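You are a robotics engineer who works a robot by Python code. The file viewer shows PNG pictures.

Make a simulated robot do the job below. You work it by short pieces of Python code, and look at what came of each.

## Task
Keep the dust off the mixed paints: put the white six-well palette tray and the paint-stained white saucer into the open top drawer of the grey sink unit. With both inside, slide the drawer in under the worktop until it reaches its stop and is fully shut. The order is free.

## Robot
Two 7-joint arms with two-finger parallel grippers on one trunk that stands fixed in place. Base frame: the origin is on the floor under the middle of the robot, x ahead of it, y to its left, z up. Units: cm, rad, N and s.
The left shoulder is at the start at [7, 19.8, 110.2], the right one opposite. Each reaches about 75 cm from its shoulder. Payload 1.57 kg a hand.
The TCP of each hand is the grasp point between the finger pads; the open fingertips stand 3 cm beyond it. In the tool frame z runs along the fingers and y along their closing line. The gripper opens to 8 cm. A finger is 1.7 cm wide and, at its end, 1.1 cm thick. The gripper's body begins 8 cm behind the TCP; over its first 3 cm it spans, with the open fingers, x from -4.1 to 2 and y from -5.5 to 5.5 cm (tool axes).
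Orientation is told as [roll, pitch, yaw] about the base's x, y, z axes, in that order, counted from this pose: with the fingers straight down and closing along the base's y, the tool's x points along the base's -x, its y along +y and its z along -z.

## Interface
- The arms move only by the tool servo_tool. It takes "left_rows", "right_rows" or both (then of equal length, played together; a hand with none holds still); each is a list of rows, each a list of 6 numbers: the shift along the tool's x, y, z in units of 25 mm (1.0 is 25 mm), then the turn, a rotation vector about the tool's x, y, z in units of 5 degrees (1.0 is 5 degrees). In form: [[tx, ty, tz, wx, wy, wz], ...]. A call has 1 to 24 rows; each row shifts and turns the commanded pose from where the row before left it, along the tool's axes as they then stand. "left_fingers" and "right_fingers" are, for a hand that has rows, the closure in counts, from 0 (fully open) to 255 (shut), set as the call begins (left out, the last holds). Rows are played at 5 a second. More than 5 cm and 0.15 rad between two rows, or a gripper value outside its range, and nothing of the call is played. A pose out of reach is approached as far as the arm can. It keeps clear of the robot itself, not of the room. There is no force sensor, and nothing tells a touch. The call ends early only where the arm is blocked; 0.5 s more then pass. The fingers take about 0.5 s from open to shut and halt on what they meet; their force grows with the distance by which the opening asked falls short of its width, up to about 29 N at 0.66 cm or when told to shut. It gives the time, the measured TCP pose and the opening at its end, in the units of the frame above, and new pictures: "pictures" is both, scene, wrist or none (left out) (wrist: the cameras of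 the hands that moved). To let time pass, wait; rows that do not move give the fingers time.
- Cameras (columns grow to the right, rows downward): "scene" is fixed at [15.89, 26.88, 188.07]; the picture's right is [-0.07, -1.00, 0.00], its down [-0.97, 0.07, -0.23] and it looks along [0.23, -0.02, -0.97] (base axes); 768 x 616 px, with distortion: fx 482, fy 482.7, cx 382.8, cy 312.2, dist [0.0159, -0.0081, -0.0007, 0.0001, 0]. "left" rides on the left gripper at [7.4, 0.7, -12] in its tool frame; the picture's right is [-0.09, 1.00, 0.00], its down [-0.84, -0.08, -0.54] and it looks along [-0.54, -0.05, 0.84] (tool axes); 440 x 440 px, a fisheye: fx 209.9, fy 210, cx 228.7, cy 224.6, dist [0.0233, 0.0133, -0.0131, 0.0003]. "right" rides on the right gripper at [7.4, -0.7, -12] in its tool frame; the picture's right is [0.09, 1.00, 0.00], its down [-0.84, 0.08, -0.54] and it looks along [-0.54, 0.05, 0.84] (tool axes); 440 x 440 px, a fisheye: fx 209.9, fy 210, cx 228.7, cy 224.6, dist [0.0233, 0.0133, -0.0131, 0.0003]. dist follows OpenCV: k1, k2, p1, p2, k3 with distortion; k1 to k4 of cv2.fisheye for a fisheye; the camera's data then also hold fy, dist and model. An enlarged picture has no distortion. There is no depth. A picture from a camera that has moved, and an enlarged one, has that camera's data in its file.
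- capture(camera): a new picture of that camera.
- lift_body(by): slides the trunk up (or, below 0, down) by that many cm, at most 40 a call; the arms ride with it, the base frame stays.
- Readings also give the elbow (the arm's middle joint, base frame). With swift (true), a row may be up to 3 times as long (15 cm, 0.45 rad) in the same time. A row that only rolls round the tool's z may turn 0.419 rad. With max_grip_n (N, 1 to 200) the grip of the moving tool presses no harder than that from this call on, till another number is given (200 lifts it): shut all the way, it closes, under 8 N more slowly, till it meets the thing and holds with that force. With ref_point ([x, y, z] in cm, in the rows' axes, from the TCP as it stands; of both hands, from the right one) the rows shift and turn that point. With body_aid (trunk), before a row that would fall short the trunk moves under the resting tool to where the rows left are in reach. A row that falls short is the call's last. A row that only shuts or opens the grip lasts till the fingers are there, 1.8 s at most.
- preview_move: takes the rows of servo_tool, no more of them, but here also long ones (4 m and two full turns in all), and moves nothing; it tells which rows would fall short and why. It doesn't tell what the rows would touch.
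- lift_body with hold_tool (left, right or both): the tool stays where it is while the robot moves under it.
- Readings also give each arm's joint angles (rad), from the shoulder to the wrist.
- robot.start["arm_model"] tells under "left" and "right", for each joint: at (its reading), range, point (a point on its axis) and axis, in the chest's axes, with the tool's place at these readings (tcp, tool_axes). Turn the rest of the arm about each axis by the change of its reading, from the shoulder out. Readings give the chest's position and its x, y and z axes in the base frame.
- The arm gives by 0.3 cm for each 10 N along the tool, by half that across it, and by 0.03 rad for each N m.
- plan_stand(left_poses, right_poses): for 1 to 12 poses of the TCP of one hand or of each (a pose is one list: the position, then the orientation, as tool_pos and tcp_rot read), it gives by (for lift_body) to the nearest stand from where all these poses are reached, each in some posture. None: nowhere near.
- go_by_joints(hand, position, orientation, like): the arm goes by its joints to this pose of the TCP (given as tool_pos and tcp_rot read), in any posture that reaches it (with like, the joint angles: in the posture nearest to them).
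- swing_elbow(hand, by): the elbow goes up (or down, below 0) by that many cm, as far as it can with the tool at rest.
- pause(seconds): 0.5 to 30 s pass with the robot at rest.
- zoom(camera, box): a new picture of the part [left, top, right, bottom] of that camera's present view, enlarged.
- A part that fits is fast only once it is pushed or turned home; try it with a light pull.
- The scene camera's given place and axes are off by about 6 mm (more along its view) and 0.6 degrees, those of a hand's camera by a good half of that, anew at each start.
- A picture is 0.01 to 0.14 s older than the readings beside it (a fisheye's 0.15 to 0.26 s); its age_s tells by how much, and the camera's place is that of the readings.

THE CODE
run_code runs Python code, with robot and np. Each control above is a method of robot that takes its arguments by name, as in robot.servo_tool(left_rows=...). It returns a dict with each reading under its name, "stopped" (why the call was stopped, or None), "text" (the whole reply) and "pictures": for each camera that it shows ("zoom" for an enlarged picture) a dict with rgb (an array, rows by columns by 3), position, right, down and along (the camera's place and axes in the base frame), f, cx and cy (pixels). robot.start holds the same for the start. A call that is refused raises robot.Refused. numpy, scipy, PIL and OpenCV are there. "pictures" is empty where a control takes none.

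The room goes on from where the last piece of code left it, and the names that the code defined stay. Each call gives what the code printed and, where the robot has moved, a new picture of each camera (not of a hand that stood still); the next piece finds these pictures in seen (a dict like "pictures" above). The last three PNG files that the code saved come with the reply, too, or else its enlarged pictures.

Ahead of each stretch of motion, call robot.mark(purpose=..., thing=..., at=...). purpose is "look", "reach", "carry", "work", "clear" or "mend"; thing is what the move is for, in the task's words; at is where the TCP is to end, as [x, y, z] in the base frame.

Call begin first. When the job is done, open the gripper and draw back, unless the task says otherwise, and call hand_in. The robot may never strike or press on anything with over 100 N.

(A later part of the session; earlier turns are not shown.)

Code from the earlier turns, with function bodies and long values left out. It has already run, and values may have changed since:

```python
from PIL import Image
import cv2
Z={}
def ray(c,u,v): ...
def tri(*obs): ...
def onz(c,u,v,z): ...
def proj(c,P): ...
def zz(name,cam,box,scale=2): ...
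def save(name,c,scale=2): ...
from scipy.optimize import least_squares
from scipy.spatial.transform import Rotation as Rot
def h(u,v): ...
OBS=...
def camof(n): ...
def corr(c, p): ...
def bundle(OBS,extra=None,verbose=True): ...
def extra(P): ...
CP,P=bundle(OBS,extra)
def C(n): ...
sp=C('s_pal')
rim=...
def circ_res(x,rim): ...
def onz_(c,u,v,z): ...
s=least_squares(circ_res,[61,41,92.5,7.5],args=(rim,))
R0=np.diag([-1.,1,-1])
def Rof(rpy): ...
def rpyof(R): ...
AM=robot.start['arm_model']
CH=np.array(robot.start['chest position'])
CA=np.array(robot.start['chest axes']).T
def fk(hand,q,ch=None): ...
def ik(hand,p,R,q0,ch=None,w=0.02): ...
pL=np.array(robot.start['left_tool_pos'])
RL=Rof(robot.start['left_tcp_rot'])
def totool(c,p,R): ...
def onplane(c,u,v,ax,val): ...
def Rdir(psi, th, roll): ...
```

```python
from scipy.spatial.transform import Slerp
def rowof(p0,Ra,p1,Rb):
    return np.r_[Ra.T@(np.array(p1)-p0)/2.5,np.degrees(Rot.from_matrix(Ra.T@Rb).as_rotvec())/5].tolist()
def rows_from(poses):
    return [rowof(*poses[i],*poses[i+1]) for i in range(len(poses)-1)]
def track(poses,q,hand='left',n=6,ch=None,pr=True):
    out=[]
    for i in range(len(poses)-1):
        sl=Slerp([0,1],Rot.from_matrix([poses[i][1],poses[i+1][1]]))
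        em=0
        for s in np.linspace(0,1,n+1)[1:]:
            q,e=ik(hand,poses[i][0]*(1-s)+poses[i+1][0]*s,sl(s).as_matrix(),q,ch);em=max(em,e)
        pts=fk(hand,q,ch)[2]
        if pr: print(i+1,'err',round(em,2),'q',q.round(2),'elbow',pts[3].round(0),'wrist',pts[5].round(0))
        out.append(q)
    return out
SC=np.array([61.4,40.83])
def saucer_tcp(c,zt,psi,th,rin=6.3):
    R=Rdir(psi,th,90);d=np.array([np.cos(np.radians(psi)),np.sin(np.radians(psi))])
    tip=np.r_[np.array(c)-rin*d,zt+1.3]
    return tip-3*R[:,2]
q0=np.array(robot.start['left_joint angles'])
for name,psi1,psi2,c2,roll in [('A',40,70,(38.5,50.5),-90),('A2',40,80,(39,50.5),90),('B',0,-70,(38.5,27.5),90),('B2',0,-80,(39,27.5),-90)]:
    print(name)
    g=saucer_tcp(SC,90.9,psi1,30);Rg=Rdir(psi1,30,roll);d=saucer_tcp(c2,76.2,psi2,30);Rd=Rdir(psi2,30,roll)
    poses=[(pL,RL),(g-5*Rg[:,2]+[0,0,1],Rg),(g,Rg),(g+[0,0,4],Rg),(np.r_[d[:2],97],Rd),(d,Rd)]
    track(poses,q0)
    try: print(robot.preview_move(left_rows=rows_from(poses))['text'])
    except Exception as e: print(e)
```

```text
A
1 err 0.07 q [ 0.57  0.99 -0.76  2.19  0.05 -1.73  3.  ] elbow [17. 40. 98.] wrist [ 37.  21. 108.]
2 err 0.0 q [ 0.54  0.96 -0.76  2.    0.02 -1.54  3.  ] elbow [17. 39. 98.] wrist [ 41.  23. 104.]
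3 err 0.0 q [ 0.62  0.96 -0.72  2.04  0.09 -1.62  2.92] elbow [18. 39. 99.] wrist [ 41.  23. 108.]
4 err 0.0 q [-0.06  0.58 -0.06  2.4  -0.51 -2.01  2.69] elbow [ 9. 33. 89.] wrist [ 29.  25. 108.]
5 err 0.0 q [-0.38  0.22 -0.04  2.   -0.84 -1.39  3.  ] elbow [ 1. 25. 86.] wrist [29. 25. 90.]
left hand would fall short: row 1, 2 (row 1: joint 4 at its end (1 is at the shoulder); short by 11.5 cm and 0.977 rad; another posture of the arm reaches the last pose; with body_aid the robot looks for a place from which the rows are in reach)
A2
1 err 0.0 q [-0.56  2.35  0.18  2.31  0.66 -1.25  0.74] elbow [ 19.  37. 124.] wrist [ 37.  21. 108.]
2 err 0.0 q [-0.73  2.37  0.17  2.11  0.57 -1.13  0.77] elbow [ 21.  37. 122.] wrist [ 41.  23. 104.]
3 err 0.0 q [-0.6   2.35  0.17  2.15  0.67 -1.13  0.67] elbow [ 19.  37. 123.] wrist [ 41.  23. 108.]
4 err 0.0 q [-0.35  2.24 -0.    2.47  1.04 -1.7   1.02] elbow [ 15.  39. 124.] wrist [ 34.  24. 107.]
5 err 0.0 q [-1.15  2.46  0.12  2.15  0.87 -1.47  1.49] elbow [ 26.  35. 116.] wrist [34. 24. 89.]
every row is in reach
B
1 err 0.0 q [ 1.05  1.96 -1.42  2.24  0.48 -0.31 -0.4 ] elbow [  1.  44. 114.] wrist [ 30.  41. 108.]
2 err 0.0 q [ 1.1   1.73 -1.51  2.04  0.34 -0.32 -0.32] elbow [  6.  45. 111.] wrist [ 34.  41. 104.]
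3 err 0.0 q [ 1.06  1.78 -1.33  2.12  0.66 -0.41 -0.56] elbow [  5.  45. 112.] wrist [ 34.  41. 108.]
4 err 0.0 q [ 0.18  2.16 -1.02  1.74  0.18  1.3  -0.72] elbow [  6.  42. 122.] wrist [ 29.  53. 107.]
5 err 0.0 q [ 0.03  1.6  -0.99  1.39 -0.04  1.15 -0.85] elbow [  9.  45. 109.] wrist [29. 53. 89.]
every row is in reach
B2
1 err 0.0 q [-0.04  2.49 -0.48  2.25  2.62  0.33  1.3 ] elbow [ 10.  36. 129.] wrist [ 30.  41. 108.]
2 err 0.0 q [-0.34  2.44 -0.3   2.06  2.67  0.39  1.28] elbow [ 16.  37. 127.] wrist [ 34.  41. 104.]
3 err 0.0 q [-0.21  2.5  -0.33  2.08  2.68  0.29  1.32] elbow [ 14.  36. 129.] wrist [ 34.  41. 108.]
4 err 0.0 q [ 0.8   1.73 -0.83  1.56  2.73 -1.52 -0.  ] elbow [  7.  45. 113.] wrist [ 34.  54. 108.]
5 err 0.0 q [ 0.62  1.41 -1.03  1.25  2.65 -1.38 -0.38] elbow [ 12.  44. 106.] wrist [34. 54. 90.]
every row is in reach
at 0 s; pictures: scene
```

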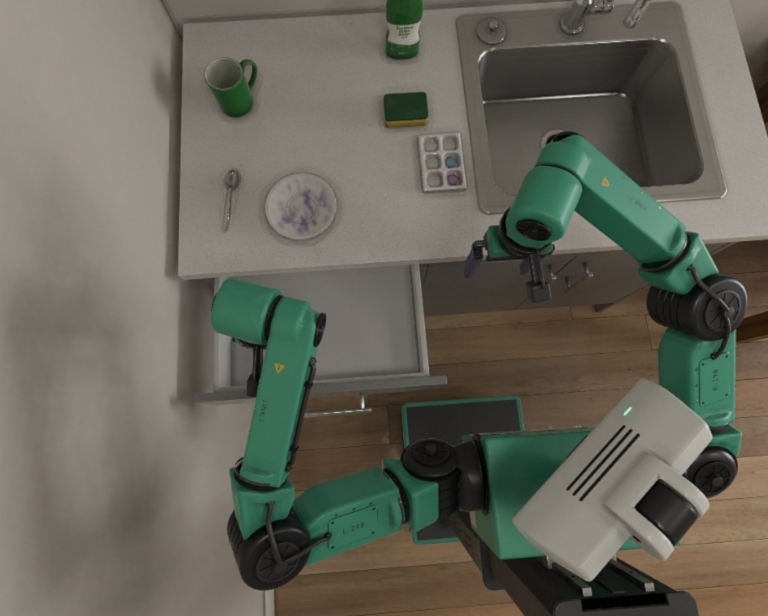

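```python
Z['s_arm']=robot.zoom(camera='scene',box=[180,260,380,460])['pictures']['zoom']
Z['s_armr']=robot.zoom(camera='scene',box=[450,120,700,320])['pictures']['zoom']
def axes_fk(hand,q,ch=None):
    m=AM[hand];R=np.eye(3);ax=[]
    for i in range(7):
        a=np.array(m['axis'][i]);a=a/np.linalg.norm(a);ax.append(CA@R@a)
        R=R@Rot.from_rotvec(a*(q[i]-m['at'][i])).as_matrix()
    return np.array(ax)
for hand,n in (('left','s_arm'),('right','s_armr')):
    q=robot.start[hand+'_joint angles'];p,R,pts=fk(hand,q);ax=axes_fk(hand,q)
    off=np.array(robot.start[hand+'_tool_pos'])-p;print(off)
    im=Z[n]['rgb'].copy();c=C(n)
    def dot(P,col,t=''):
        u=proj(c,P+off)[0].astype(int);cv2.circle(im,tuple(map(int,u)),3,col,-1);cv2.putText(im,t,(int(u[0])+4,int(u[1])),0,.45,col,1)
    for k in range(-8,10,2): dot(pts[5]+k*ax[5],(255,0,0),str(k))
    for k in range(0,30,4): dot(pts[5]-k*ax[4]*np.sign(ax[4]@(pts[5]-pts[4])),(255,255,0),str(k))
    for k in range(0,13,2): dot(p+R@[k,0,-12],(0,255,255),str(k))
    for k in range(-6,7,2): dot(p+R@[0,k,-8],(255,0,255),str(k))
    dot(p+R@[0,4,3],(255,255,255));dot(p+R@[0,-4,3],(255,255,255))
    Image.fromarray(im).save(n+'.png')
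print(axes_fk('left',np.array([0.03,1.6,-0.99,1.39,-0.04,1.15,-0.85]))[5])
```

```text
[ 0.14576761  0.3499143  -0.14904526]
[ 0.15567343  0.23177622 -0.13539099]
[-0.82273597  0.05530184 -0.56573057]
at 0 s; pictures: s_arm.png, s_armr.png
```

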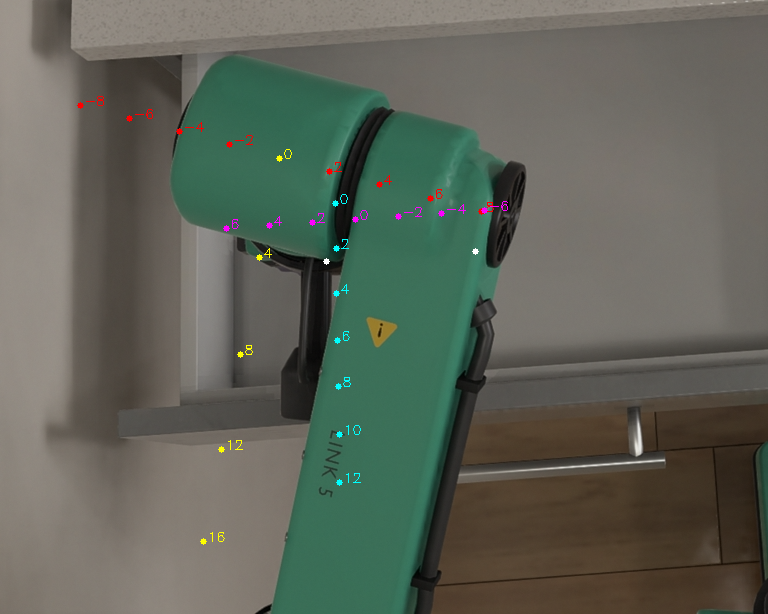

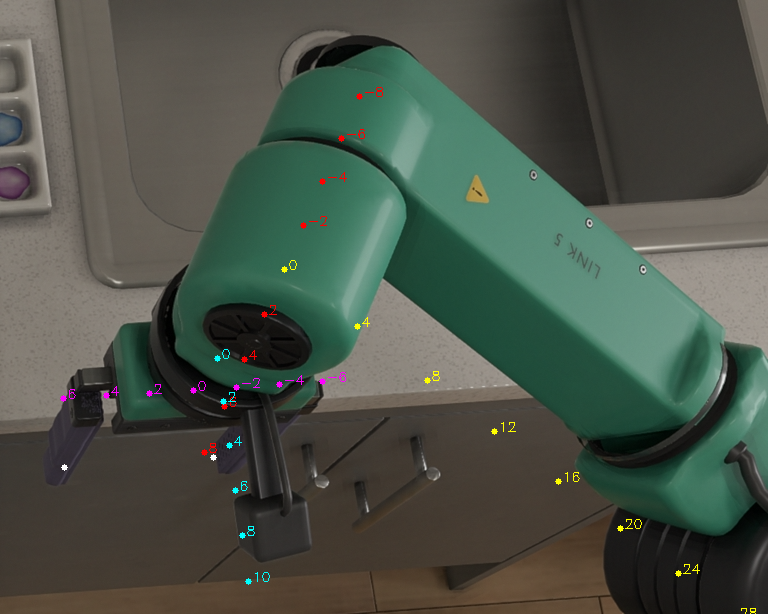

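```python
ZT=90.9;ZF=76.2
BOX={'top':([48.4,-70,87.8],[110,67.1,ZT]),'cab':([50.4,-70,0],[110,65,88]),'front':([22.35,13,73],[24.1,64.9,87.35]),
'fwall':([24,16,75],[25.35,62,84.1]),'rwall':([24,15.9,75],[60,17.3,84.1]),'lwall':([24,60.8,75],[60,62.2,84.1]),'floor':([24,16,75],[60,62,ZF]),
'handle':([17.8,28.9,79.7],[19.1,49.1,81]),'wall':([-50,69,0],[120,80,200])}
def body(q,hand='left',ch=None,w=2.0):
    p,R,pts=fk(hand,q,ch);ax=axes_fk(hand,q);S=[]
    sg=1 if hand=='left' else -1
    a5=ax[4]*np.sign(ax[4]@(pts[5]-pts[4]))
    for k in (-1,1): S.append(('wrist',pts[5]+k*ax[5],4.3))
    for k in (0,4,8,12,16): S.append(('plate',pts[5]+sg*6.3*ax[5]-k*a5,3.6))
    for k in (20,24,28): S.append(('fore',pts[5]+sg*3*ax[5]-k*a5,5))
    S.append(('elbow',pts[3],7))
    for z in (-14,-17): S.append(('hand',p+R@[0,0,z],4.6))
    for x in (-4.1,2):
        for y in (-5.5,5.5):
            for z in (-8,-11): S.append(('body',p+R@[x,y,z],0.1))
    S.append(('cam',p+R@[7.6,0.7,-13],2.6))
    return S
def clear(q,hand='left',ch=None,boxes=None,n=3):
    out={}
    for nm,c,r in body(q,hand,ch):
        for b,(lo,hi) in (boxes or BOX).items():
            d=np.linalg.norm(np.maximum(0,np.maximum(np.array(lo)-c,c-np.array(hi))))-r
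            out[(nm,b)]=min(out.get((nm,b),99),d)
    return [(k,round(float(v),1)) for k,v in sorted(out.items(),key=lambda t:t[1])[:n]]
for name,psi1,psi2,c2,roll in [('A2',40,80,(39,50.5),90),('C',-35,-80,(38.5,27.5),90),('C2',-35,-90,(38,27.5),-90),('C3',-25,-85,(37.5,27.5),90)]:
    print(name)
    g=saucer_tcp(SC,90.9,psi1,30);Rg=Rdir(psi1,30,roll);d=saucer_tcp(c2,76.2,psi2,30);Rd=Rdir(psi2,30,roll)
    poses=[(pL,RL),(g-5*Rg[:,2]+[0,0,1],Rg),(g,Rg),(g+[0,0,4],Rg),(np.r_[d[:2],97],Rd),(d,Rd)]
    qs=track(poses,q0,n=10)
    print(clear(qs[1]),clear(qs[-1]))
    try:
        r=robot.preview_move(left_rows=rows_from(poses));print(r['text'],r.keys())
    except Exception as e: print(e)
```

```text
A2
1 err 0.0 q [-0.56  2.35  0.18  2.31  0.66 -1.25  0.74] elbow [ 19.  37. 124.] wrist [ 37.  21. 108.]
2 err 0.0 q [-0.73  2.37  0.17  2.11  0.57 -1.14  0.77] elbow [ 21.  37. 122.] wrist [ 41.  23. 104.]
3 err 0.0 q [-0.6   2.35  0.17  2.15  0.67 -1.13  0.67] elbow [ 19.  37. 123.] wrist [ 41.  23. 108.]
4 err 0.0 q [-0.35  2.23  0.    2.47  1.04 -1.71  1.02] elbow [ 15.  40. 124.] wrist [ 34.  24. 107.]
5 err 0.0 q [-1.15  2.46  0.12  2.15  0.87 -1.47  1.49] elbow [ 26.  35. 116.] wrist [34. 24. 89.]
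[(('body', 'top'), 1.9), (('body', 'cab'), 4.9), (('hand', 'top'), 5.7)] [(('plate', 'front'), 0.7), (('cam', 'fwall'), 0.8), (('cam', 'front'), 1.4)]
every row is in reach dict_keys(['stopped', 'text', 'every row is in reach', 'pictures'])
C
1 err 0.0 q [ 1.28  1.57 -1.22  1.29  2.45 -1.04 -2.7 ] elbow [ 10.  45. 110.] wrist [ 36.  59. 108.]
2 err 0.0 q [ 1.25  1.45 -1.25  1.25  2.44 -0.93 -2.72] elbow [ 13.  44. 109.] wrist [ 39.  56. 104.]
3 err 0.0 q [ 1.32  1.47 -1.21  1.29  2.36 -0.99 -2.6 ] elbow [ 12.  44. 110.] wrist [ 39.  56. 108.]
4 err 0.0 q [ 1.98  1.75 -1.84  1.61  2.55 -1.6  -3.  ] elbow [  6.  45. 109.] wrist [ 34.  54. 107.]
5 err 2.67 q [ 2.97  2.46 -2.57  1.63  1.73 -1.82 -3.  ] elbow [ 6. 37. 92.] wrist [31. 53. 91.]
[(('body', 'top'), 2.2), (('body', 'cab'), 5.7), (('hand', 'top'), 6.1)] [(('plate', 'front'), 3.0), (('body', 'fwall'), 3.2), (('body', 'floor'), 3.3)]
left hand would fall short: row 5 (row 5: joint 3, 7 at its end (1 is at the shoulder); short by 10.2 cm and 0.0 rad; another posture of the arm reaches the last pose; with body_aid the robot looks for a place from which the rows are in reach) dict_keys(['stopped', 'text', 'left hand would fall short', 'pictures'])
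C2
1 err 0.0 q [ 0.64  1.57 -0.58  1.29  2.46 -1.03  0.44] elbow [ 10.  45. 110.] wrist [ 36.  59. 108.]
2 err 0.0 q [ 0.68  1.41 -0.59  1.28  2.29 -0.97  0.5 ] elbow [ 12.  44. 107.] wrist [ 39.  56. 104.]
3 err 0.0 q [ 0.75  1.44 -0.56  1.31  2.24 -1.03  0.6 ] elbow [ 12.  44. 108.] wrist [ 39.  56. 108.]
4 err 0.0 q [ 0.67  1.54 -0.57  1.41  2.59 -1.75  0.01] elbow [ 10.  45. 110.] wrist [ 38.  55. 108.]
5 err 0.0 q [ 0.53  1.22 -0.71  1.09  2.37 -1.64 -0.36] elbow [ 14.  43. 102.] wrist [38. 55. 90.]
[(('body', 'top'), 1.9), (('body', 'cab'), 5.2), (('hand', 'top'), 6.1)] [(('body', 'floor'), 1.9), (('cam', 'fwall'), 2.5), (('wrist', 'lwall'), 3.1)]
every row is in reach dict_keys(['stopped', 'text', 'every row is in reach', 'pictures'])
C3
1 err 0.0 q [ 1.35  1.77 -1.35  1.69  2.32 -0.72 -2.41] elbow [  5.  45. 111.] wrist [ 33.  54. 108.]
2 err 0.0 q [ 1.31  1.61 -1.39  1.6   2.29 -0.61 -2.42] elbow [  9.  45. 110.] wrist [ 37.  52. 104.]
3 err 0.0 q [ 1.35  1.64 -1.32  1.64  2.19 -0.69 -2.29] elbow [  8.  45. 111.] wrist [ 37.  52. 108.]
4 err 0.0 q [ 2.49  1.74 -2.28  1.56  2.49 -1.72 -3.  ] elbow [  7.  45. 107.] wrist [ 35.  54. 107.]
5 err 3.78 q [ 2.97  2.45 -2.57  1.64  1.73 -1.87 -3.  ] elbow [ 6. 37. 92.] wrist [31. 52. 92.]
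[(('body', 'top'), 3.5), (('hand', 'top'), 6.9), (('body', 'cab'), 6.9)] [(('body', 'fwall'), 3.0), (('plate', 'front'), 3.4), (('hand', 'fwall'), 3.7)]
left hand would fall short: row 5 (row 5: joint 3, 7 at its end (1 is at the shoulder); short by 13.6 cm and 0.0 rad; another posture of the arm reaches the last pose; with body_aid the robot looks for a place from which the rows are in reach) dict_keys(['stopped', 'text', 'left hand would fall short', 'pictures'])
at 0 s; pictures: scene
```

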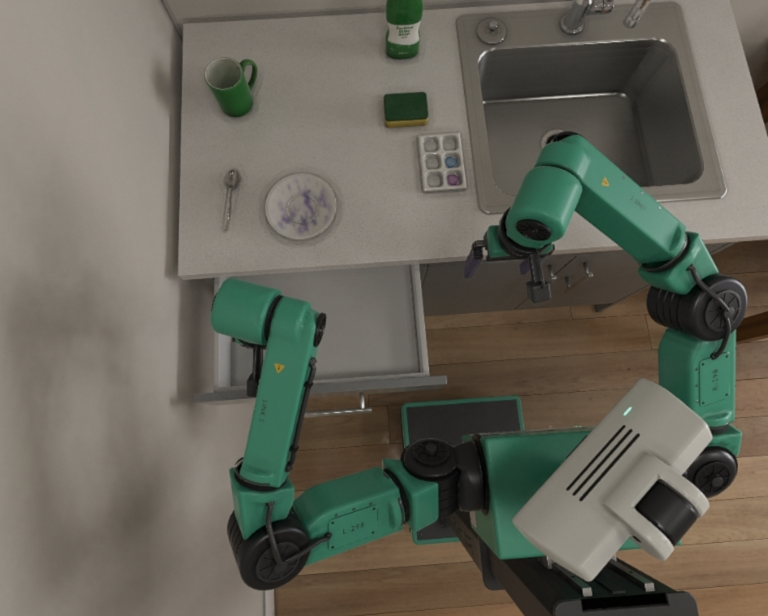

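```python
from scipy.interpolate import CubicSpline, PchipInterpolator
print('baseboard',onz(C('l_b'),*h(215,300),0),'wall',onz(C('l_b'),*h(258,200),8))
def path(wps,step=3.0,rstep=0.11,nmin=3,ease=(True,True),n=None):
    # smooth path through waypoints [(p,R),...]; returns poses incl. the start
    Pp=np.array([w[0] for w in wps],float);Rr=Rot.from_matrix([w[1] for w in wps])
    rv=(Rr*Rr[0].inv()).as_rotvec()
    seg=[max(np.linalg.norm(Pp[i+1]-Pp[i])/step,(Rr[i+1]*Rr[i].inv()).magnitude()/rstep,1e-3) for i in range(len(wps)-1)]
    s=np.r_[0,np.cumsum(seg)]
    fp=PchipInterpolator(s,Pp);fr=PchipInterpolator(s,rv)
    n=n or max(nmin,int(np.ceil(s[-1]))+int(ease[0])+int(ease[1]))
    v=np.ones(n)
    if n>=5:
        if ease[0]: v[0]=.35;v[1]=.75
        if ease[1]: v[-1]=.3;v[-2]=.7
    elif n>=3:
        if ease[0]: v[0]=.6
        if ease[1]: v[-1]=.6
    u=np.r_[0,np.cumsum(v)]/v.sum()*s[-1]
    return [(fp(x),(Rot.from_rotvec(fr(x))*Rr[0]).as_matrix()) for x in u]
ST={'left':(pL,RL),'right':(np.array(robot.start['right_tool_pos']),Rof(robot.start['right_tcp_rot']))}
LAST=robot.start
def upd(r):
    global LAST;LAST=r
    for hd in ('left','right'):
        if hd+'_tool_pos' in r: ST[hd]=(np.array(r[hd+'_tool_pos']),Rof(r[hd+'_tcp_rot']))
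def cnt(w): return int(round(255*(1-w/8)))
def chk(rows):
    a=np.array(rows);print('rows',len(rows),'max cm',(np.linalg.norm(a[:,:3],axis=1)*2.5).max().round(2),'max rad',np.radians(np.linalg.norm(a[:,3:],axis=1)*5).max().round(3))
def go(poses,w=None,right=None,**kw):
    rows=rows_from(poses);chk(rows);a=dict(left_rows=rows,**kw)
    if w is not None: a['left_fingers']=cnt(w)
    if right is not None: a['right_rows']=rows_from(right)
    r=robot.servo_tool(**a);upd(r);print(r['text'])
    p,R=ST['left'];print('err',(p-poses[-1][0]).round(2),np.degrees(Rot.from_matrix(R@poses[-1][1].T).as_rotvec()).round(2))
    return r
PSI=-32;TH=29
Rg=Rdir(PSI,TH,-90);dh=np.array([np.cos(np.radians(PSI)),np.sin(np.radians(PSI)),0])
g=saucer_tcp(SC,ZT,PSI,TH)
pre=g-4.0*dh+[0,0,2.2]
ps=path([ST['left'],(pre,Rg)],step=2.5,rstep=0.10)
print(pre,len(ps));chk(rows_from(ps))
qs=track(ps,q0,n=2,pr=False)
for q in qs[::3]+[qs[-1]]: print(q.round(2),clear(q,n=2))
print(robot.preview_move(left_rows=rows_from(ps))['text'])
robot.mark(purpose='reach',thing='paint-stained white saucer',at=pre.round(1).tolist())
r=go(ps,w=2.6)
```

```text
baseboard [11.98 68.83  0.  ] wall [ 5.51 70.8   8.  ]
[50.43994588 47.67860192 95.85442886] 18
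rows 17 max cm 1.78 max rad 0.095
[ 0.67  2.02 -0.12  1.94  2.18 -1.94  0.33] [(('fore', 'wall'), 16.7), (('elbow', 'wall'), 19.5)]
[ 0.7   1.95 -0.25  1.84  2.17 -1.78  0.4 ] [(('fore', 'wall'), 15.6), (('wrist', 'wall'), 16.8)]
[ 0.73  1.89 -0.41  1.73  2.21 -1.56  0.45] [(('wrist', 'wall'), 12.6), (('hand', 'wall'), 14.6)]
[ 0.74  1.84 -0.56  1.63  2.28 -1.33  0.47] [(('wrist', 'wall'), 9.4), (('hand', 'wall'), 11.7)]
[ 0.74  1.76 -0.68  1.52  2.4  -1.09  0.46] [(('wrist', 'wall'), 7.4), (('hand', 'wall'), 9.8)]
[ 0.72  1.66 -0.76  1.4   2.54 -0.91  0.42] [(('body', 'top'), 6.1), (('wrist', 'wall'), 6.7)]
[ 0.72  1.64 -0.76  1.39  2.56 -0.89  0.42] [(('body', 'top'), 5.6), (('wrist', 'wall'), 6.7)]
every row is in reach
rows 17 max cm 1.78 max rad 0.095
t: 3.9
left_tool_pos: [50.5, 47.44, 95.76]
left_tcp_rot: [-1.063, -0.005, 1.009]
left_gripper_width: 2.59
left_joint angles: [0.749, 1.655, -0.794, 1.412, 2.56, -0.876, 0.417]
left_elbow: [8.28, 44.84, 111.91]
right_tool_pos: [38.57, 6.7, 114.79]
right_tcp_rot: [-0.002, 0.002, -0.001]
right_gripper_width: 8.0
right_joint angles: [2.086, 0.002, -1.381, 0.934, -1.236, 2.011, -2.082]
right_elbow: [28.47, -17.43, 122.86]
left joints allow a turn about the tool's z of: [3.316, -2.618]
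trunk travel left (down, up): [-67.5, 26.5]
chest position: [0.3, 0.36, 110.27]
chest axes: [[1.0, 0.0, -0.0023], [0.0, 1.0, -0.0019], [0.0023, 0.0019, 1.0]]
err [ 0.06 -0.24 -0.09] [ 0.29 -0.07 -0.19]
at 4 s; pictures: scene, left
```

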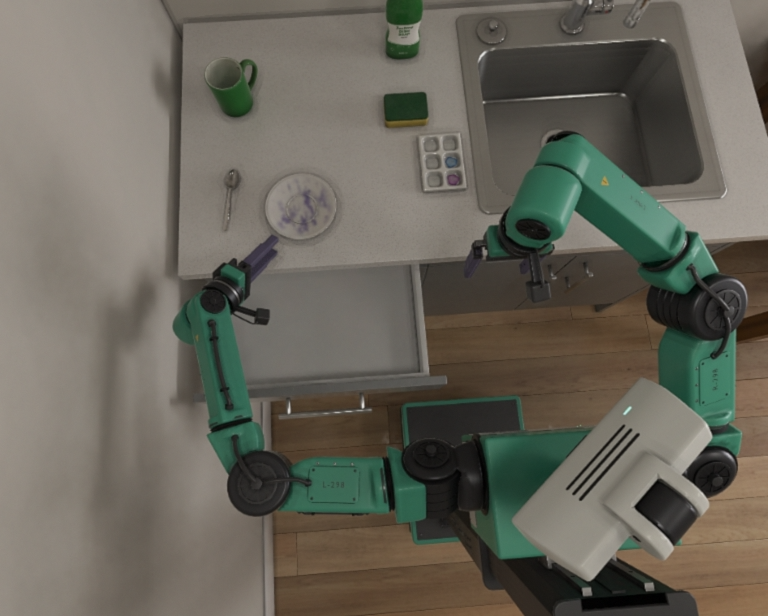

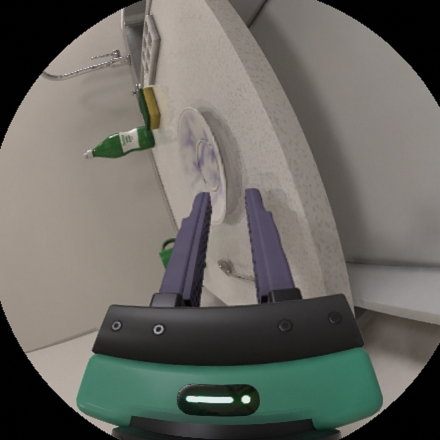

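```python
pose1=ST['left']
zz('l2_sau','left',[150,95,290,235]);save('l2_sau',Z['l2_sau'])
zz('l2_pal','left',[110,5,200,95]);save('l2_pal',Z['l2_pal'])
zz('s2_sau','scene',[235,165,365,280]);save('s2_sau',Z['s2_sau'],1)
Z['l2_full']=seen['left'];Z['s2_full']=seen['scene']
```

```text
at 4 s; pictures: l2_sau.png, l2_pal.png, s2_sau.png
```

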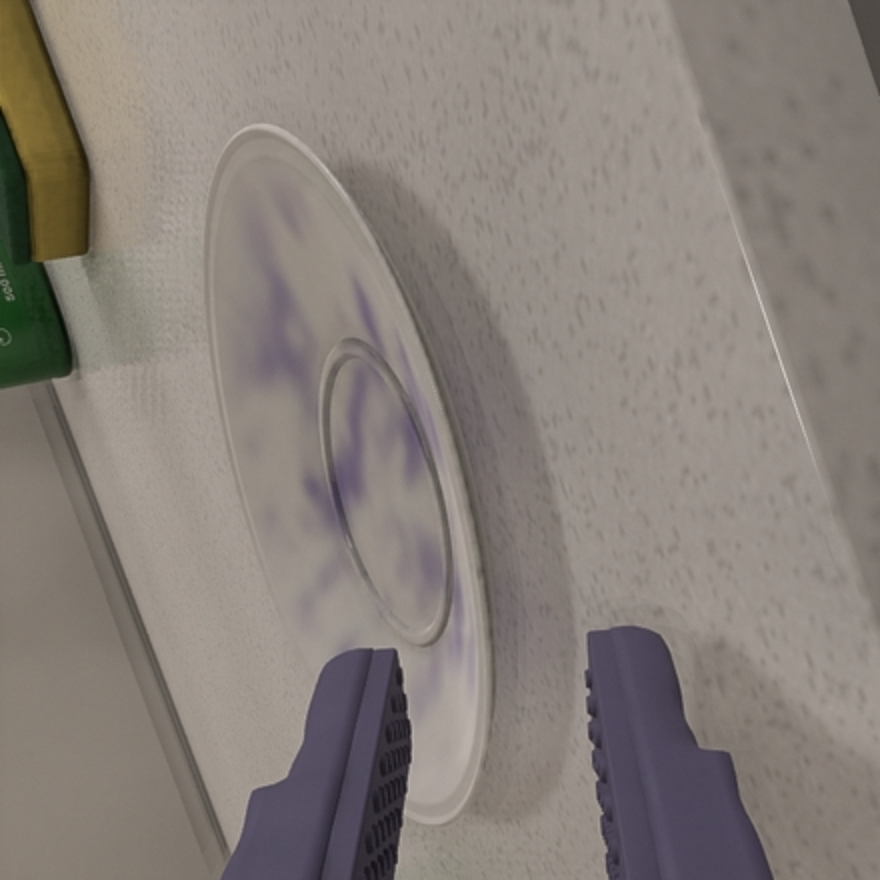

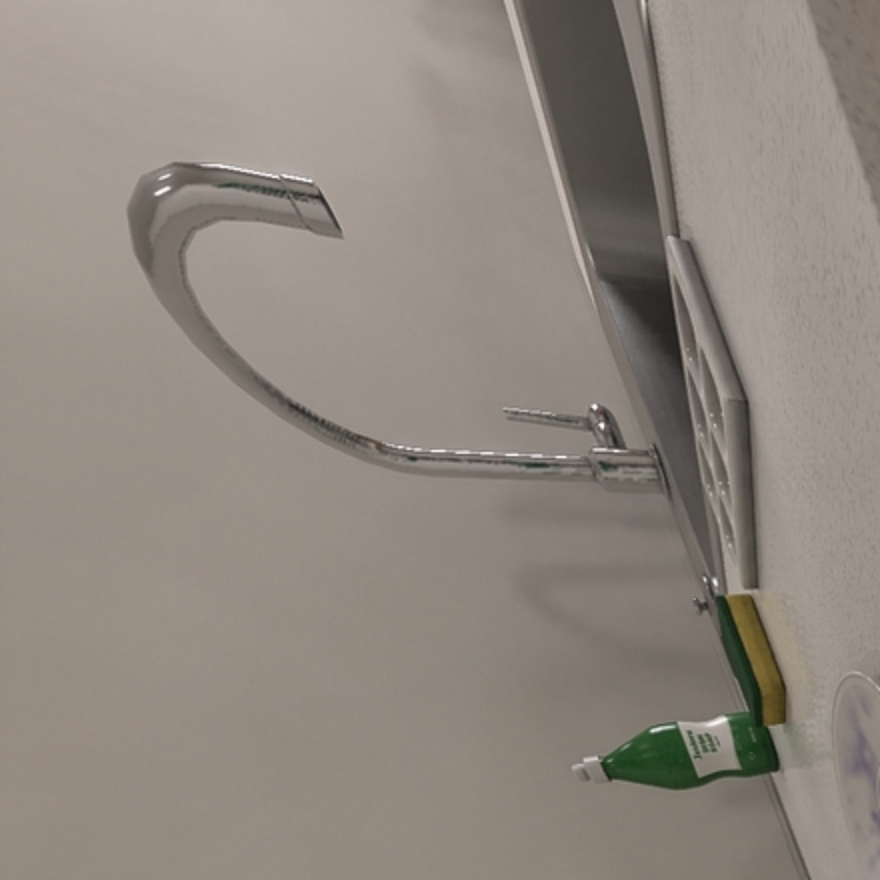

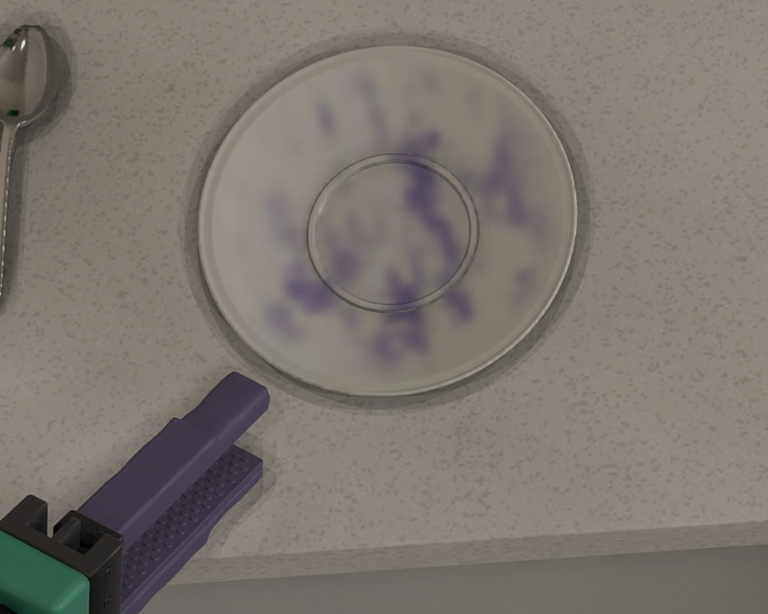

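```python
from scipy.ndimage import gaussian_filter, map_coordinates
def ortho(c,x0,x1,y0,y1,z,res=0.05,hp=True):
    xs=np.arange(x0,x1,res);ys=np.arange(y0,y1,res);X,Y=np.meshgrid(xs,ys,indexing='ij')
    zz_=z(X,Y) if callable(z) else np.full(X.shape,z)
    uv=proj(c,np.stack([X.ravel(),Y.ravel(),zz_.ravel()],1))
    if not hp:
        return np.stack([map_coordinates(c['rgb'][...,k].astype(float),[uv[:,1],uv[:,0]],order=1).reshape(X.shape) for k in range(3)],-1)
    g=c['rgb'].astype(float).mean(2)
    im=map_coordinates(g,[uv[:,1],uv[:,0]],order=1).reshape(X.shape)
    return gaussian_filter(im,1.2)-gaussian_filter(im,6)
def match(na,nb,x,y,z,hw=1.2,sr=1.2,res=0.05):
    a=ortho(C(na),x-hw,x+hw,y-hw,y+hw,z,res).astype(np.float32)
    b=ortho(C(nb),x-hw-sr,x+hw+sr,y-hw-sr,y+hw+sr,z,res).astype(np.float32)
    m=cv2.matchTemplate(b,a,cv2.TM_CCOEFF_NORMED);i,j=np.unravel_index(m.argmax(),m.shape)
    d=np.array([i*res-sr,j*res-sr]);return d,m.max()
zz('l2_t','left',[200,95,290,185])
for (x,y) in [(50.5,40),(52,38),(50.5,42.5),(53,35.5),(51,36),(54,33.5)]:
    print(x,y,[ (n,)+tuple(np.round(v,2) for v in match('s2_sau',n,x,y,ZT)) for n in ('l_sau','l2_sau','l2_t')])
```

```text
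50.5 40 [('l_sau', array([-0.05,  0.  ]), np.float32(0.95)), ('l2_sau', array([ 0.15, -0.2 ]), np.float32(0.6)), ('l2_t', array([ 0.15, -0.2 ]), np.float32(0.38))]
52 38 [('l_sau', array([-0.05,  0.  ]), np.float32(0.96)), ('l2_sau', array([-1.2,  0.1]), np.float32(0.2)), ('l2_t', array([-1.2,  0.3]), np.float32(0.19))]
50.5 42.5 [('l_sau', array([-0.05,  0.  ]), np.float32(0.97)), ('l2_sau', array([ 0.15, -0.2 ]), np.float32(0.97)), ('l2_t', array([ 0.15, -0.2 ]), np.float32(0.97))]
53 35.5 [('l_sau', array([-0.1,  0. ]), np.float32(0.92)), ('l2_sau', array([0.5, 1. ]), np.float32(0.22)), ('l2_t', array([0.55, 1.2 ]), np.float32(0.22))]
51 36 [('l_sau', array([-0.05,  0.  ]), np.float32(0.95)), ('l2_sau', array([ 0.3, -1.1]), np.float32(0.14)), ('l2_t', array([ 0.8, -1.2]), np.float32(0.14))]
54 33.5 [('l_sau', array([-0.1,  0. ]), np.float32(0.95)), ('l2_sau', array([0.95, 0.1 ]), np.float32(0.16)), ('l2_t', array([0.05, 1.1 ]), np.float32(0.16))]
at 4 s; pictures: 038_zoom.png
```

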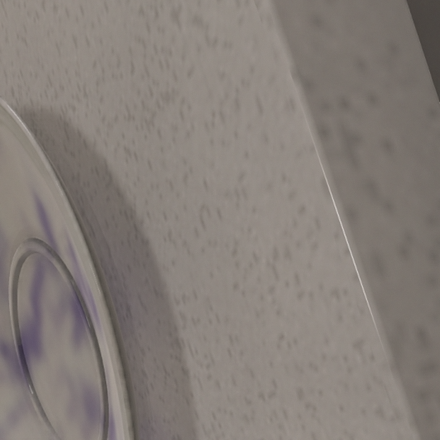

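```python
zz('l2_u','left',[170,40,270,140]);zz('s2_u','scene',[290,180,410,276])
def inside(n,Pt,m=15):
    u=proj(C(n),Pt)[0];H,W=Z[n]['rgb'].shape[:2];return m<u[0]<W-m and m<u[1]<H-m
k=0
for (x,y) in [(50.3,42.5),(50.3,44.5),(50.5,41),(52,43),(52,41),(50.3,38),(52,38),(50.5,35),(53,35),(50.5,31),(54,32),(57,30)]:
    base='s2_sau' if inside('s2_sau',[x,y,ZT],50) else 's2_u'
    o=[(base,*proj(C(base),[x,y,ZT])[0])]
    for n in ('l_sau','l2_sau','l2_u'):
        if n=='l2_u' and any(a[0]=='l2_sau' for a in o): continue
        if not inside(n,[x,y,ZT],25): continue
        d,sc=match(base,n,x,y,ZT,hw=0.9,sr=0.9,res=0.03)
        if sc>0.7: o.append((n,*proj(C(n),[x+d[0],y+d[1],ZT])[0]))
        print(x,y,n,d.round(2),round(float(sc),2))
    if len(o)>=2: OBS['t%d'%k]=o;k+=1
OBS['pal_nl_b'].append(('l2_pal',*h(748,402))) if len(OBS['pal_nl_b'])==2 else None
OBS['pal_nr_b'].append(('l2_pal',*h(689,239))) if len(OBS['pal_nr_b'])==2 else None
# fingertips: known in the tool frame (half opening + unknown pad offset)
FING=[('l_f1',h(618,186),(pL,RL),[.85,-4,3]),('l_f1',h(679,425),(pL,RL),[-.85,-4,3]),('l_f2',h(203,216),(pL,RL),[.85,4,3]),('l_f2',h(190,472),(pL,RL),[-.85,4,3]),
('l2_sau',h(396,650),pose1,[.85,-1.295,3]),('l2_sau',h(588,633),pose1,[.85,1.295,3])]
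for n,uv,(p,R),t in FING: print(n,t,onplane(totool(C(n),p,R),*uv,2,3))
for t,uv in (([.85,1.295+.1,3],(262,461)),): print('scene finger',pose1[0]+pose1[1]@t,onz(C('s2_sau'),*uv,(pose1[0]+pose1[1]@t)[2]))
def extra2(P):
    ts=[P[k][2] for k in P if k[0]=='t']+[P['wt_l'][2],P['pal_nr_b'][2],P['pal_nl_b'][2]]
    return np.r_[extra(P)[:5],(np.array(ts)-np.mean(ts))/0.05]
CP2,P2=bundle(OBS,extra2)
```

```text
50.3 42.5 l_sau [-0.06 -0.  ] 0.96
50.3 42.5 l2_sau [ 0.15 -0.18] 0.95
50.3 44.5 l_sau [-0.06 -0.  ] 0.96
50.3 44.5 l2_sau [ 0.18 -0.18] 0.95
50.5 41 l_sau [-0.06 -0.  ] 0.96
50.5 41 l2_sau [ 0.15 -0.21] 0.96
52 43 l_sau [-0.06 -0.  ] 0.96
52 43 l2_sau [ 0.18 -0.18] 0.95
52 41 l_sau [-0.06 -0.  ] 0.96
52 41 l2_sau [ 0.18 -0.21] 0.96
50.3 38 l_sau [-0.06 -0.  ] 0.98
50.3 38 l2_u [ 0.15 -0.24] 0.97
52 38 l_sau [-0.06 -0.  ] 0.95
52 38 l2_sau [ 0.18 -0.24] 0.47
52 38 l2_u [ 0.15 -0.24] 0.95
50.5 35 l_sau [-0.06 -0.  ] 0.96
50.5 35 l2_u [ 0.15 -0.3 ] 0.95
53 35 l_sau [-0.09 -0.  ] 0.93
53 35 l2_u [ 0.15 -0.3 ] 0.95
50.5 31 l2_u [ 0.09 -0.39] 0.23
54 32 l_sau [-0.09  0.03] 0.96
54 32 l2_u [ 0.15 -0.33] 0.95
57 30 l2_u [ 0.18 -0.39] 0.94
l_f1 [0.85, -4, 3] [ 0.96 -4.2   3.  ]
l_f1 [-0.85, -4, 3] [-0.68 -4.2   3.  ]
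l_f2 [0.85, 4, 3] [0.93 4.01 3.  ]
l_f2 [-0.85, 4, 3] [-0.77  4.    3.  ]
l2_sau [0.85, -1.295, 3] [ 0.66 -1.41  3.  ]
l2_sau [0.85, 1.295, 3] [0.67 1.44 3.  ]
scene finger [51.69880829 45.69686466 93.07804868] [51.46 46.01 93.08]
cost 11.394436398962593
s [0.03 0.34 0.8 ] [-0.57  0.09  0.09]
l [ 0.06 -0.02  0.04] [-0.32 -0.05  0.02]
r [ 0.01  0.02 -0.08] [-0.13  0.05  0.12]
fp_r_out [22.51 13.12 87.5 ] [0.2  0.15 0.26] [[-0.2, 0.0], [-0.4, -0.7], [-0.2, 0.6]]
fp_r_in [24.17 13.1  87.59] [0.2  0.15 0.26] [[-0.3, -0.1], [-0.1, 0.4], [-0.4, -0.6]]
box_r_in [25.44 17.37 84.36] [0.2  0.14 0.28] [[0.5, 0.2], [0.4, -0.2], [0.6, 0.5]]
handle_r [18.62 28.96 80.45] [0.2  0.13 0.32] [[0.2, -0.5], [1.1, -0.0], [-0.1, -1.2]]
screw [18.78 17.18 23.29] [0.35 0.25 1.09] [[0.0, -0.0], [-0.2, -0.8], [0.2, 0.7]]
fp_l_out [22.48 64.74 87.49] [0.19 0.19 0.27] [[-0.9, -0.9], [-1.2, -0.5], [0.3, -1.0]]
fp_l_in [24.23 64.71 87.6 ] [0.19 0.18 0.27] [[0.3, 0.4], [0.4, 0.0], [-0.3, 1.1]]
box_l_in [25.48 60.62 84.35] [0.19 0.17 0.29] [[0.3, -0.1], [0.3, 0.0], [0.0, -0.2]]
wt_l [48.46 66.93 91.1 ] [0.25 0.14 0.19] [[-0.5, 0.7], [-0.7, 0.5], [-2.1, 1.0]]
ring [61.35 40.83 91.56] [0.27 0.1  0.21] [[-0.0, 0.1], [-0.1, -0.2], [-0.0, 0.6]]
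pal_nr_t [63.5   5.28 91.92] [0.29 0.2  0.26] [[0.0, -0.6], [0.1, -1.2]]
pal_nl_t [63.59 14.56 91.89] [0.29 0.17 0.25] [[0.7, -0.1], [1.1, 0.0]]
pal_nr_b [63.36  5.25 91.1 ] [0.28 0.2  0.18] [[-0.4, 0.8], [-1.2, 0.3], [0.1, 0.8]]
pal_nl_b [63.34 14.46 91.09] [0.27 0.16 0.18] [[0.2, 0.1], [0.2, 0.2], [0.1, 0.0]]
t0 [50.29 42.43 91.09] [0.23 0.09 0.18] [[-0.1, 0.0], [-0.0, 0.1], [-0.0, -0.1]]
t1 [50.29 44.41 91.1 ] [0.23 0.09 0.18] [[0.0, -0.0], [-0.3, 0.3], [0.3, 0.1]]
t2 [50.48 40.93 91.09] [0.23 0.09 0.18] [[-0.0, 0.1], [-0.1, 0.1], [0.0, 0.0]]
t3 [51.98 42.93 91.09] [0.24 0.09 0.18] [[-0.2, -0.1], [-0.0, 0.1], [0.1, -0.2]]
t4 [51.98 40.93 91.1 ] [0.23 0.09 0.18] [[-0.1, -0.1], [0.0, 0.1], [0.1, -0.1]]
t5 [50.29 37.95 91.09] [0.22 0.1  0.18] [[-0.1, -0.1], [0.2, 0.1], [0.0, -0.2]]
t6 [51.98 37.94 91.09] [0.23 0.1  0.18] [[-0.0, 0.0], [0.1, -0.1], [-0.2, -0.1]]
t7 [50.48 34.96 91.1 ] [0.22 0.1  0.18] [[0.0, -0.1], [0.2, 0.1], [0.0, -0.1]]
t8 [52.96 34.95 91.09] [0.23 0.1  0.18] [[0.2, 0.2], [0.1, 0.1], [-0.1, 0.1]]
t9 [53.95 31.97 91.09] [0.23 0.11 0.18] [[-0.0, 0.2], [-0.1, 0.0], [-0.2, 0.1]]
t10 [56.93 29.97 91.09] [0.25 0.12 0.18] [[0.2, 0.3], [-0.1, 0.3]]
at 4 s; pictures: 039_zoom.png, 040_zoom.png
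```

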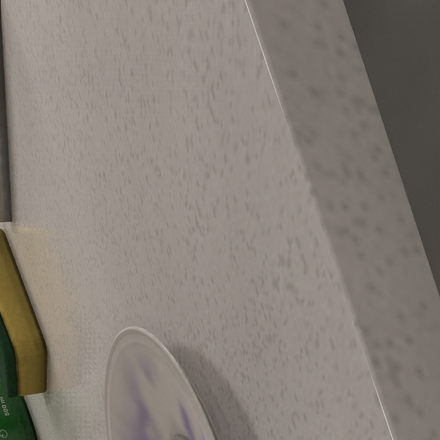

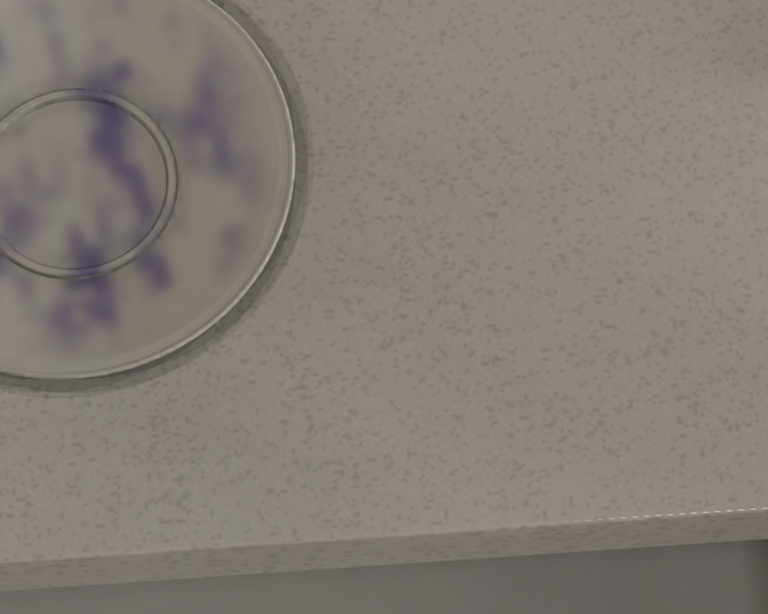

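```python
CP=CP2;ZT=91.1;ZF=76.4
for n,(p,R) in (('l_f1',(pL,RL)),('l2_sau',pose1)):
    t=totool(Z[n],p,R);print(t['position'].round(2),t['right'].round(3),t['down'].round(3),t['along'].round(3))
def camtool(c):
    # tool pose implied by the camera data and the nominal mount
    al=np.array([-0.54,-0.05,0.84]);ri=np.array([-0.0915,0.9958,0]);
    t0=totool(Z['l_f1'],pL,RL)
    A=np.stack([MOUNT['right'],MOUNT['down'],MOUNT['along']],1);B=np.stack([c['right'],c['down'],c['along']],1)
    R=Rot.from_matrix(B@A.T).as_matrix();return np.array(c['position'])-R@np.array([7.4,0.7,-12]),R
a=totool(Z['l_f1'],pL,RL);b=totool(Z['l2_sau'],*pose1)
MOUNT={k:(a[k]+b[k])/2 for k in ('right','down','along')}
for n,uv,(p,R),t in FING:
    pc,Rc=camtool(Z[n]);print(n,t,onplane(totool(C(n),pc,Rc),*uv,2,3),(pc-p).round(2))
rim2={'s2_sau':[(199,222),(577,208),(395,46),(385,396),(250,105),(520,92),(530,325),(258,345)],
'l2_sau':[h(262,124),h(205,260),h(215,400),h(240,500),h(435,825),h(493,660),h(476,500),h(420,325),h(360,215)],
'l_sau':[(73,258),(342,258),(205,174),(100,320),(318,308)]}
s=least_squares(circ_res,[61,41,92.5,7.5],args=(rim2,));print(s.x.round(2),s.fun.round(2))
ring2={'s2_sau':[(311,234),(475,230),(395,157),(392,308)],'l2_sau':[h(352,346),h(324,410),h(425,638),h(447,540),h(335,500),h(425,440)]}
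s2=least_squares(circ_res,[61,41,91.5,3.3],args=(ring2,));print(s2.x.round(2),s2.fun.round(2))
# inner profile by sweep: purple stain channel on rings
cx,cy=s.x[:2]
def stain(n,Pts):
    c=C(n);uv=proj(c,Pts);im=c['rgb'].astype(float);g=gaussian_filter((im[...,2]-im[...,1])/(im.mean(2)+1),1.5)
    return map_coordinates(g,[uv[:,1],uv[:,0]],order=1)
for r0 in (1.5,4,4.5,5,5.5,6,6.4):
    th=np.radians(np.arange(-110,110,1.0));rr,tt=np.meshgrid(np.linspace(r0-.4,r0+.4,7),th);best=[]
    for z in np.arange(91,93.3,.04):
        Pts=np.stack([cx+rr.ravel()*np.cos(tt.ravel()),cy+rr.ravel()*np.sin(tt.ravel()),z+(0.35 if r0>3 else 0)*(rr.ravel()-r0)],1)
        best.append((np.corrcoef(stain('s2_sau',Pts),stain('l2_sau',Pts))[0,1],z))
    print(r0,np.round(max(best),2))
```

```text
[  7.5    0.5  -11.99] [-0.093  0.996 -0.002] [-0.836 -0.079 -0.543] [-0.541 -0.049  0.84 ]
[  7.32   0.66 -12.27] [-0.093  0.996 -0.001] [-0.837 -0.078 -0.541] [-0.539 -0.05   0.841]
l_f1 [0.85, -4, 3] [ 0.82 -4.06  3.  ] [-0.09 -0.19 -0.  ]
l_f1 [-0.85, -4, 3] [-0.82 -4.07  3.  ] [-0.09 -0.19 -0.  ]
l_f2 [0.85, 4, 3] [0.8  4.15 3.  ] [-0.09 -0.19 -0.  ]
l_f2 [-0.85, 4, 3] [-0.91  4.15  3.  ] [-0.09 -0.19 -0.  ]
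l2_sau [0.85, -1.295, 3] [ 0.78 -1.36  3.  ] [-0.14  0.16  0.17]
l2_sau [0.85, 1.295, 3] [0.78 1.44 3.  ] [-0.14  0.16  0.17]
[61.29 40.77 93.08  7.47] [-0.05 -0.03 -0.07 -0.01 -0.03 -0.08 -0.19 -0.24 -0.07 -0.09  0.27  0.05
 -0.05  0.08  0.3   0.18 -0.04 -0.08  0.06 -0.01  0.15 -0.05]
[61.28 40.78 91.75  3.27] [-0.   -0.01 -0.02 -0.03 -0.01 -0.02 -0.01 -0.01  0.06  0.08]
1.5 [ 0.99 91.68]
4 [ 0.73 91.76]
4.5 [ 0.38 91.96]
5 [ 0.34 92.24]
5.5 [ 0.32 92.2 ]
6 [ 0.27 91.84]
6.4 [ 0.3  91.12]
at 4 s; pictures: none, as the robot has not moved
```

```python
def tor_res(x,rim):
    th=np.linspace(0,2*np.pi,3000);Pc=np.stack([x[0]+x[3]*np.cos(th),x[1]+x[3]*np.sin(th),0*th+x[2]],1);r=[]
    for n,pts in rim.items():
        c=C(n)
        for u,v in pts:
            o,d=ray(c,u,v);dist=np.linalg.norm(np.cross(Pc-o,d),axis=1).min()
            p=onz_(c,u,v,x[2]);sg=np.sign(np.hypot(p[0]-x[0],p[1]-x[1])-x[3])
            r.append(sg*dist-x[4])
    return np.array(r)
s=least_squares(tor_res,[61.3,40.8,93,7.3,.15],args=(rim2,),diff_step=1e-4);print(s.x.round(2),s.fun.round(2))
zz('l2_rim','left',[195,150,255,210]);save('l2_rim',Z['l2_rim'])
zz('l2_rim2','left',[165,98,225,158]);save('l2_rim2',Z['l2_rim2'])
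```

```text
[61.36 40.77 93.02  7.28  0.13] [ 0.01  0.03 -0.06  0.09 -0.01 -0.05 -0.1  -0.15  0.03 -0.05  0.03 -0.04
  0.01 -0.02  0.06  0.02 -0.06  0.    0.12  0.01  0.13 -0.03]
at 4 s; pictures: l2_rim.png, l2_rim2.png
```

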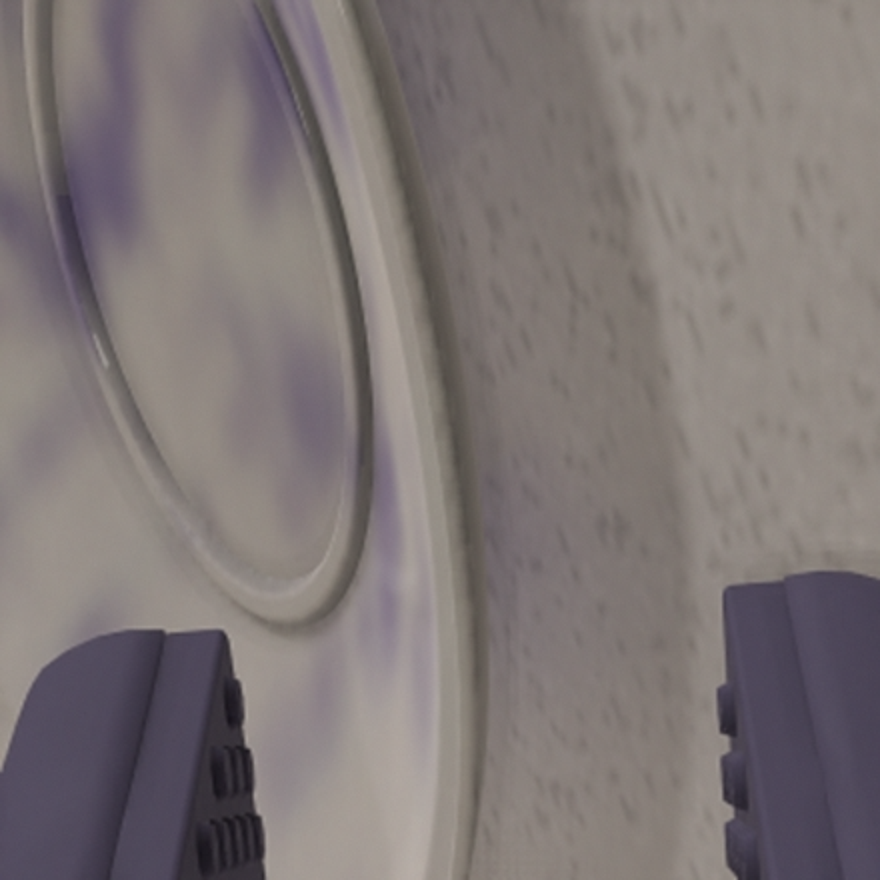

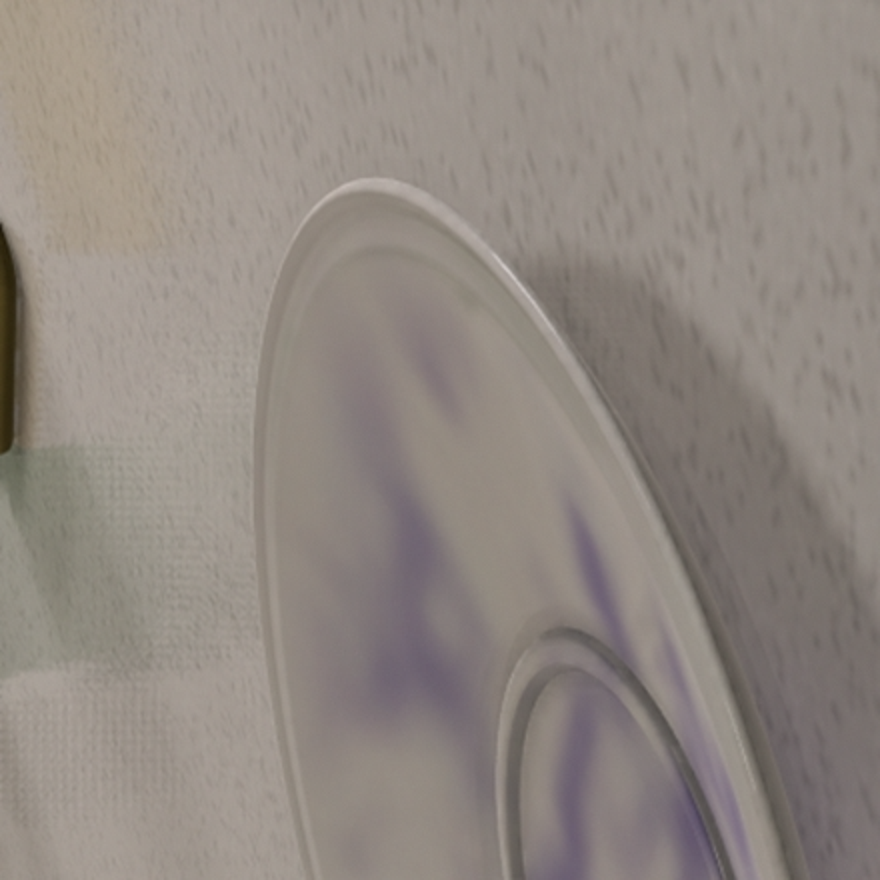

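```python
SC=np.array([61.35,40.78])
def state():
    c=robot.capture(camera='left')['pictures']['left'];return camtool(c)
print(state()[0],camtool(Z['l2_sau'])[0])
cur=(np.array([50.36,47.55,95.89]),Rg)
TH=27;Rg=Rdir(PSI,TH,-90)
def at_r(r,z): return np.r_[SC,ZT+z]-r*dh
gS=at_r(8.22,3.40)
ps=path([cur,(at_r(10.4,3.55),Rg),(gS,Rg)],step=0.9)
for p,R in ps:
    tl=p+R@[0,1.0,3];print(round(np.linalg.norm(tl[:2]-SC),2),round(tl[2]-ZT,2),end=' | ')
robot.mark(purpose='reach',thing='paint-stained white saucer',at=gS.round(1).tolist())
r=go(ps,w=2.0);cur=ps[-1]
print(state()[0]-cur[0])
zz('l3_sau','left',[170,120,290,240]);save('l3_sau',Z['l3_sau'])
zz('s3_sau','scene',[235,165,365,280]);save('s3_sau',Z['s3_sau'],1)
```

```text
[50.36018249 47.59857663 95.92712118] [50.36018249 47.59857663 95.92712118]
10.77 2.46 | 10.51 2.29 | 9.96 1.95 | 9.2 1.57 | 8.43 1.34 | 7.65 1.24 | 6.84 1.17 | 6.26 1.15 | 6.0 1.15 | rows 8 max cm 0.83 max rad 0.012
t: 6.7
left_tool_pos: [54.32, 45.09, 94.73]
left_tcp_rot: [-1.094, -0.003, 1.008]
left_gripper_width: 1.99
left_joint angles: [0.775, 1.506, -0.77, 1.389, 2.421, -0.819, 0.492]
left_elbow: [10.87, 44.42, 108.93]
right_tool_pos: [38.55, 6.71, 114.79]
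right_tcp_rot: [-0.002, 0.002, -0.001]
right_gripper_width: 8.0
right_joint angles: [2.086, 0.002, -1.379, 0.934, -1.236, 2.011, -2.082]
right_elbow: [28.54, -17.09, 122.77]
left joints allow a turn about the tool's z of: [3.491, -2.443]
trunk travel left (down, up): [-67.5, 26.5]
chest position: [0.3, 0.36, 110.27]
chest axes: [[1.0, 0.0, -0.0023], [0.0, 1.0, -0.0019], [0.0023, 0.0019, 1.0]]
err [-0.06 -0.05  0.23] [ 0.31  0.18 -0.25]
[-0.28482594 -0.09978804  0.13260231]
at 7 s; pictures: scene, left, l3_sau.png, s3_sau.png
```

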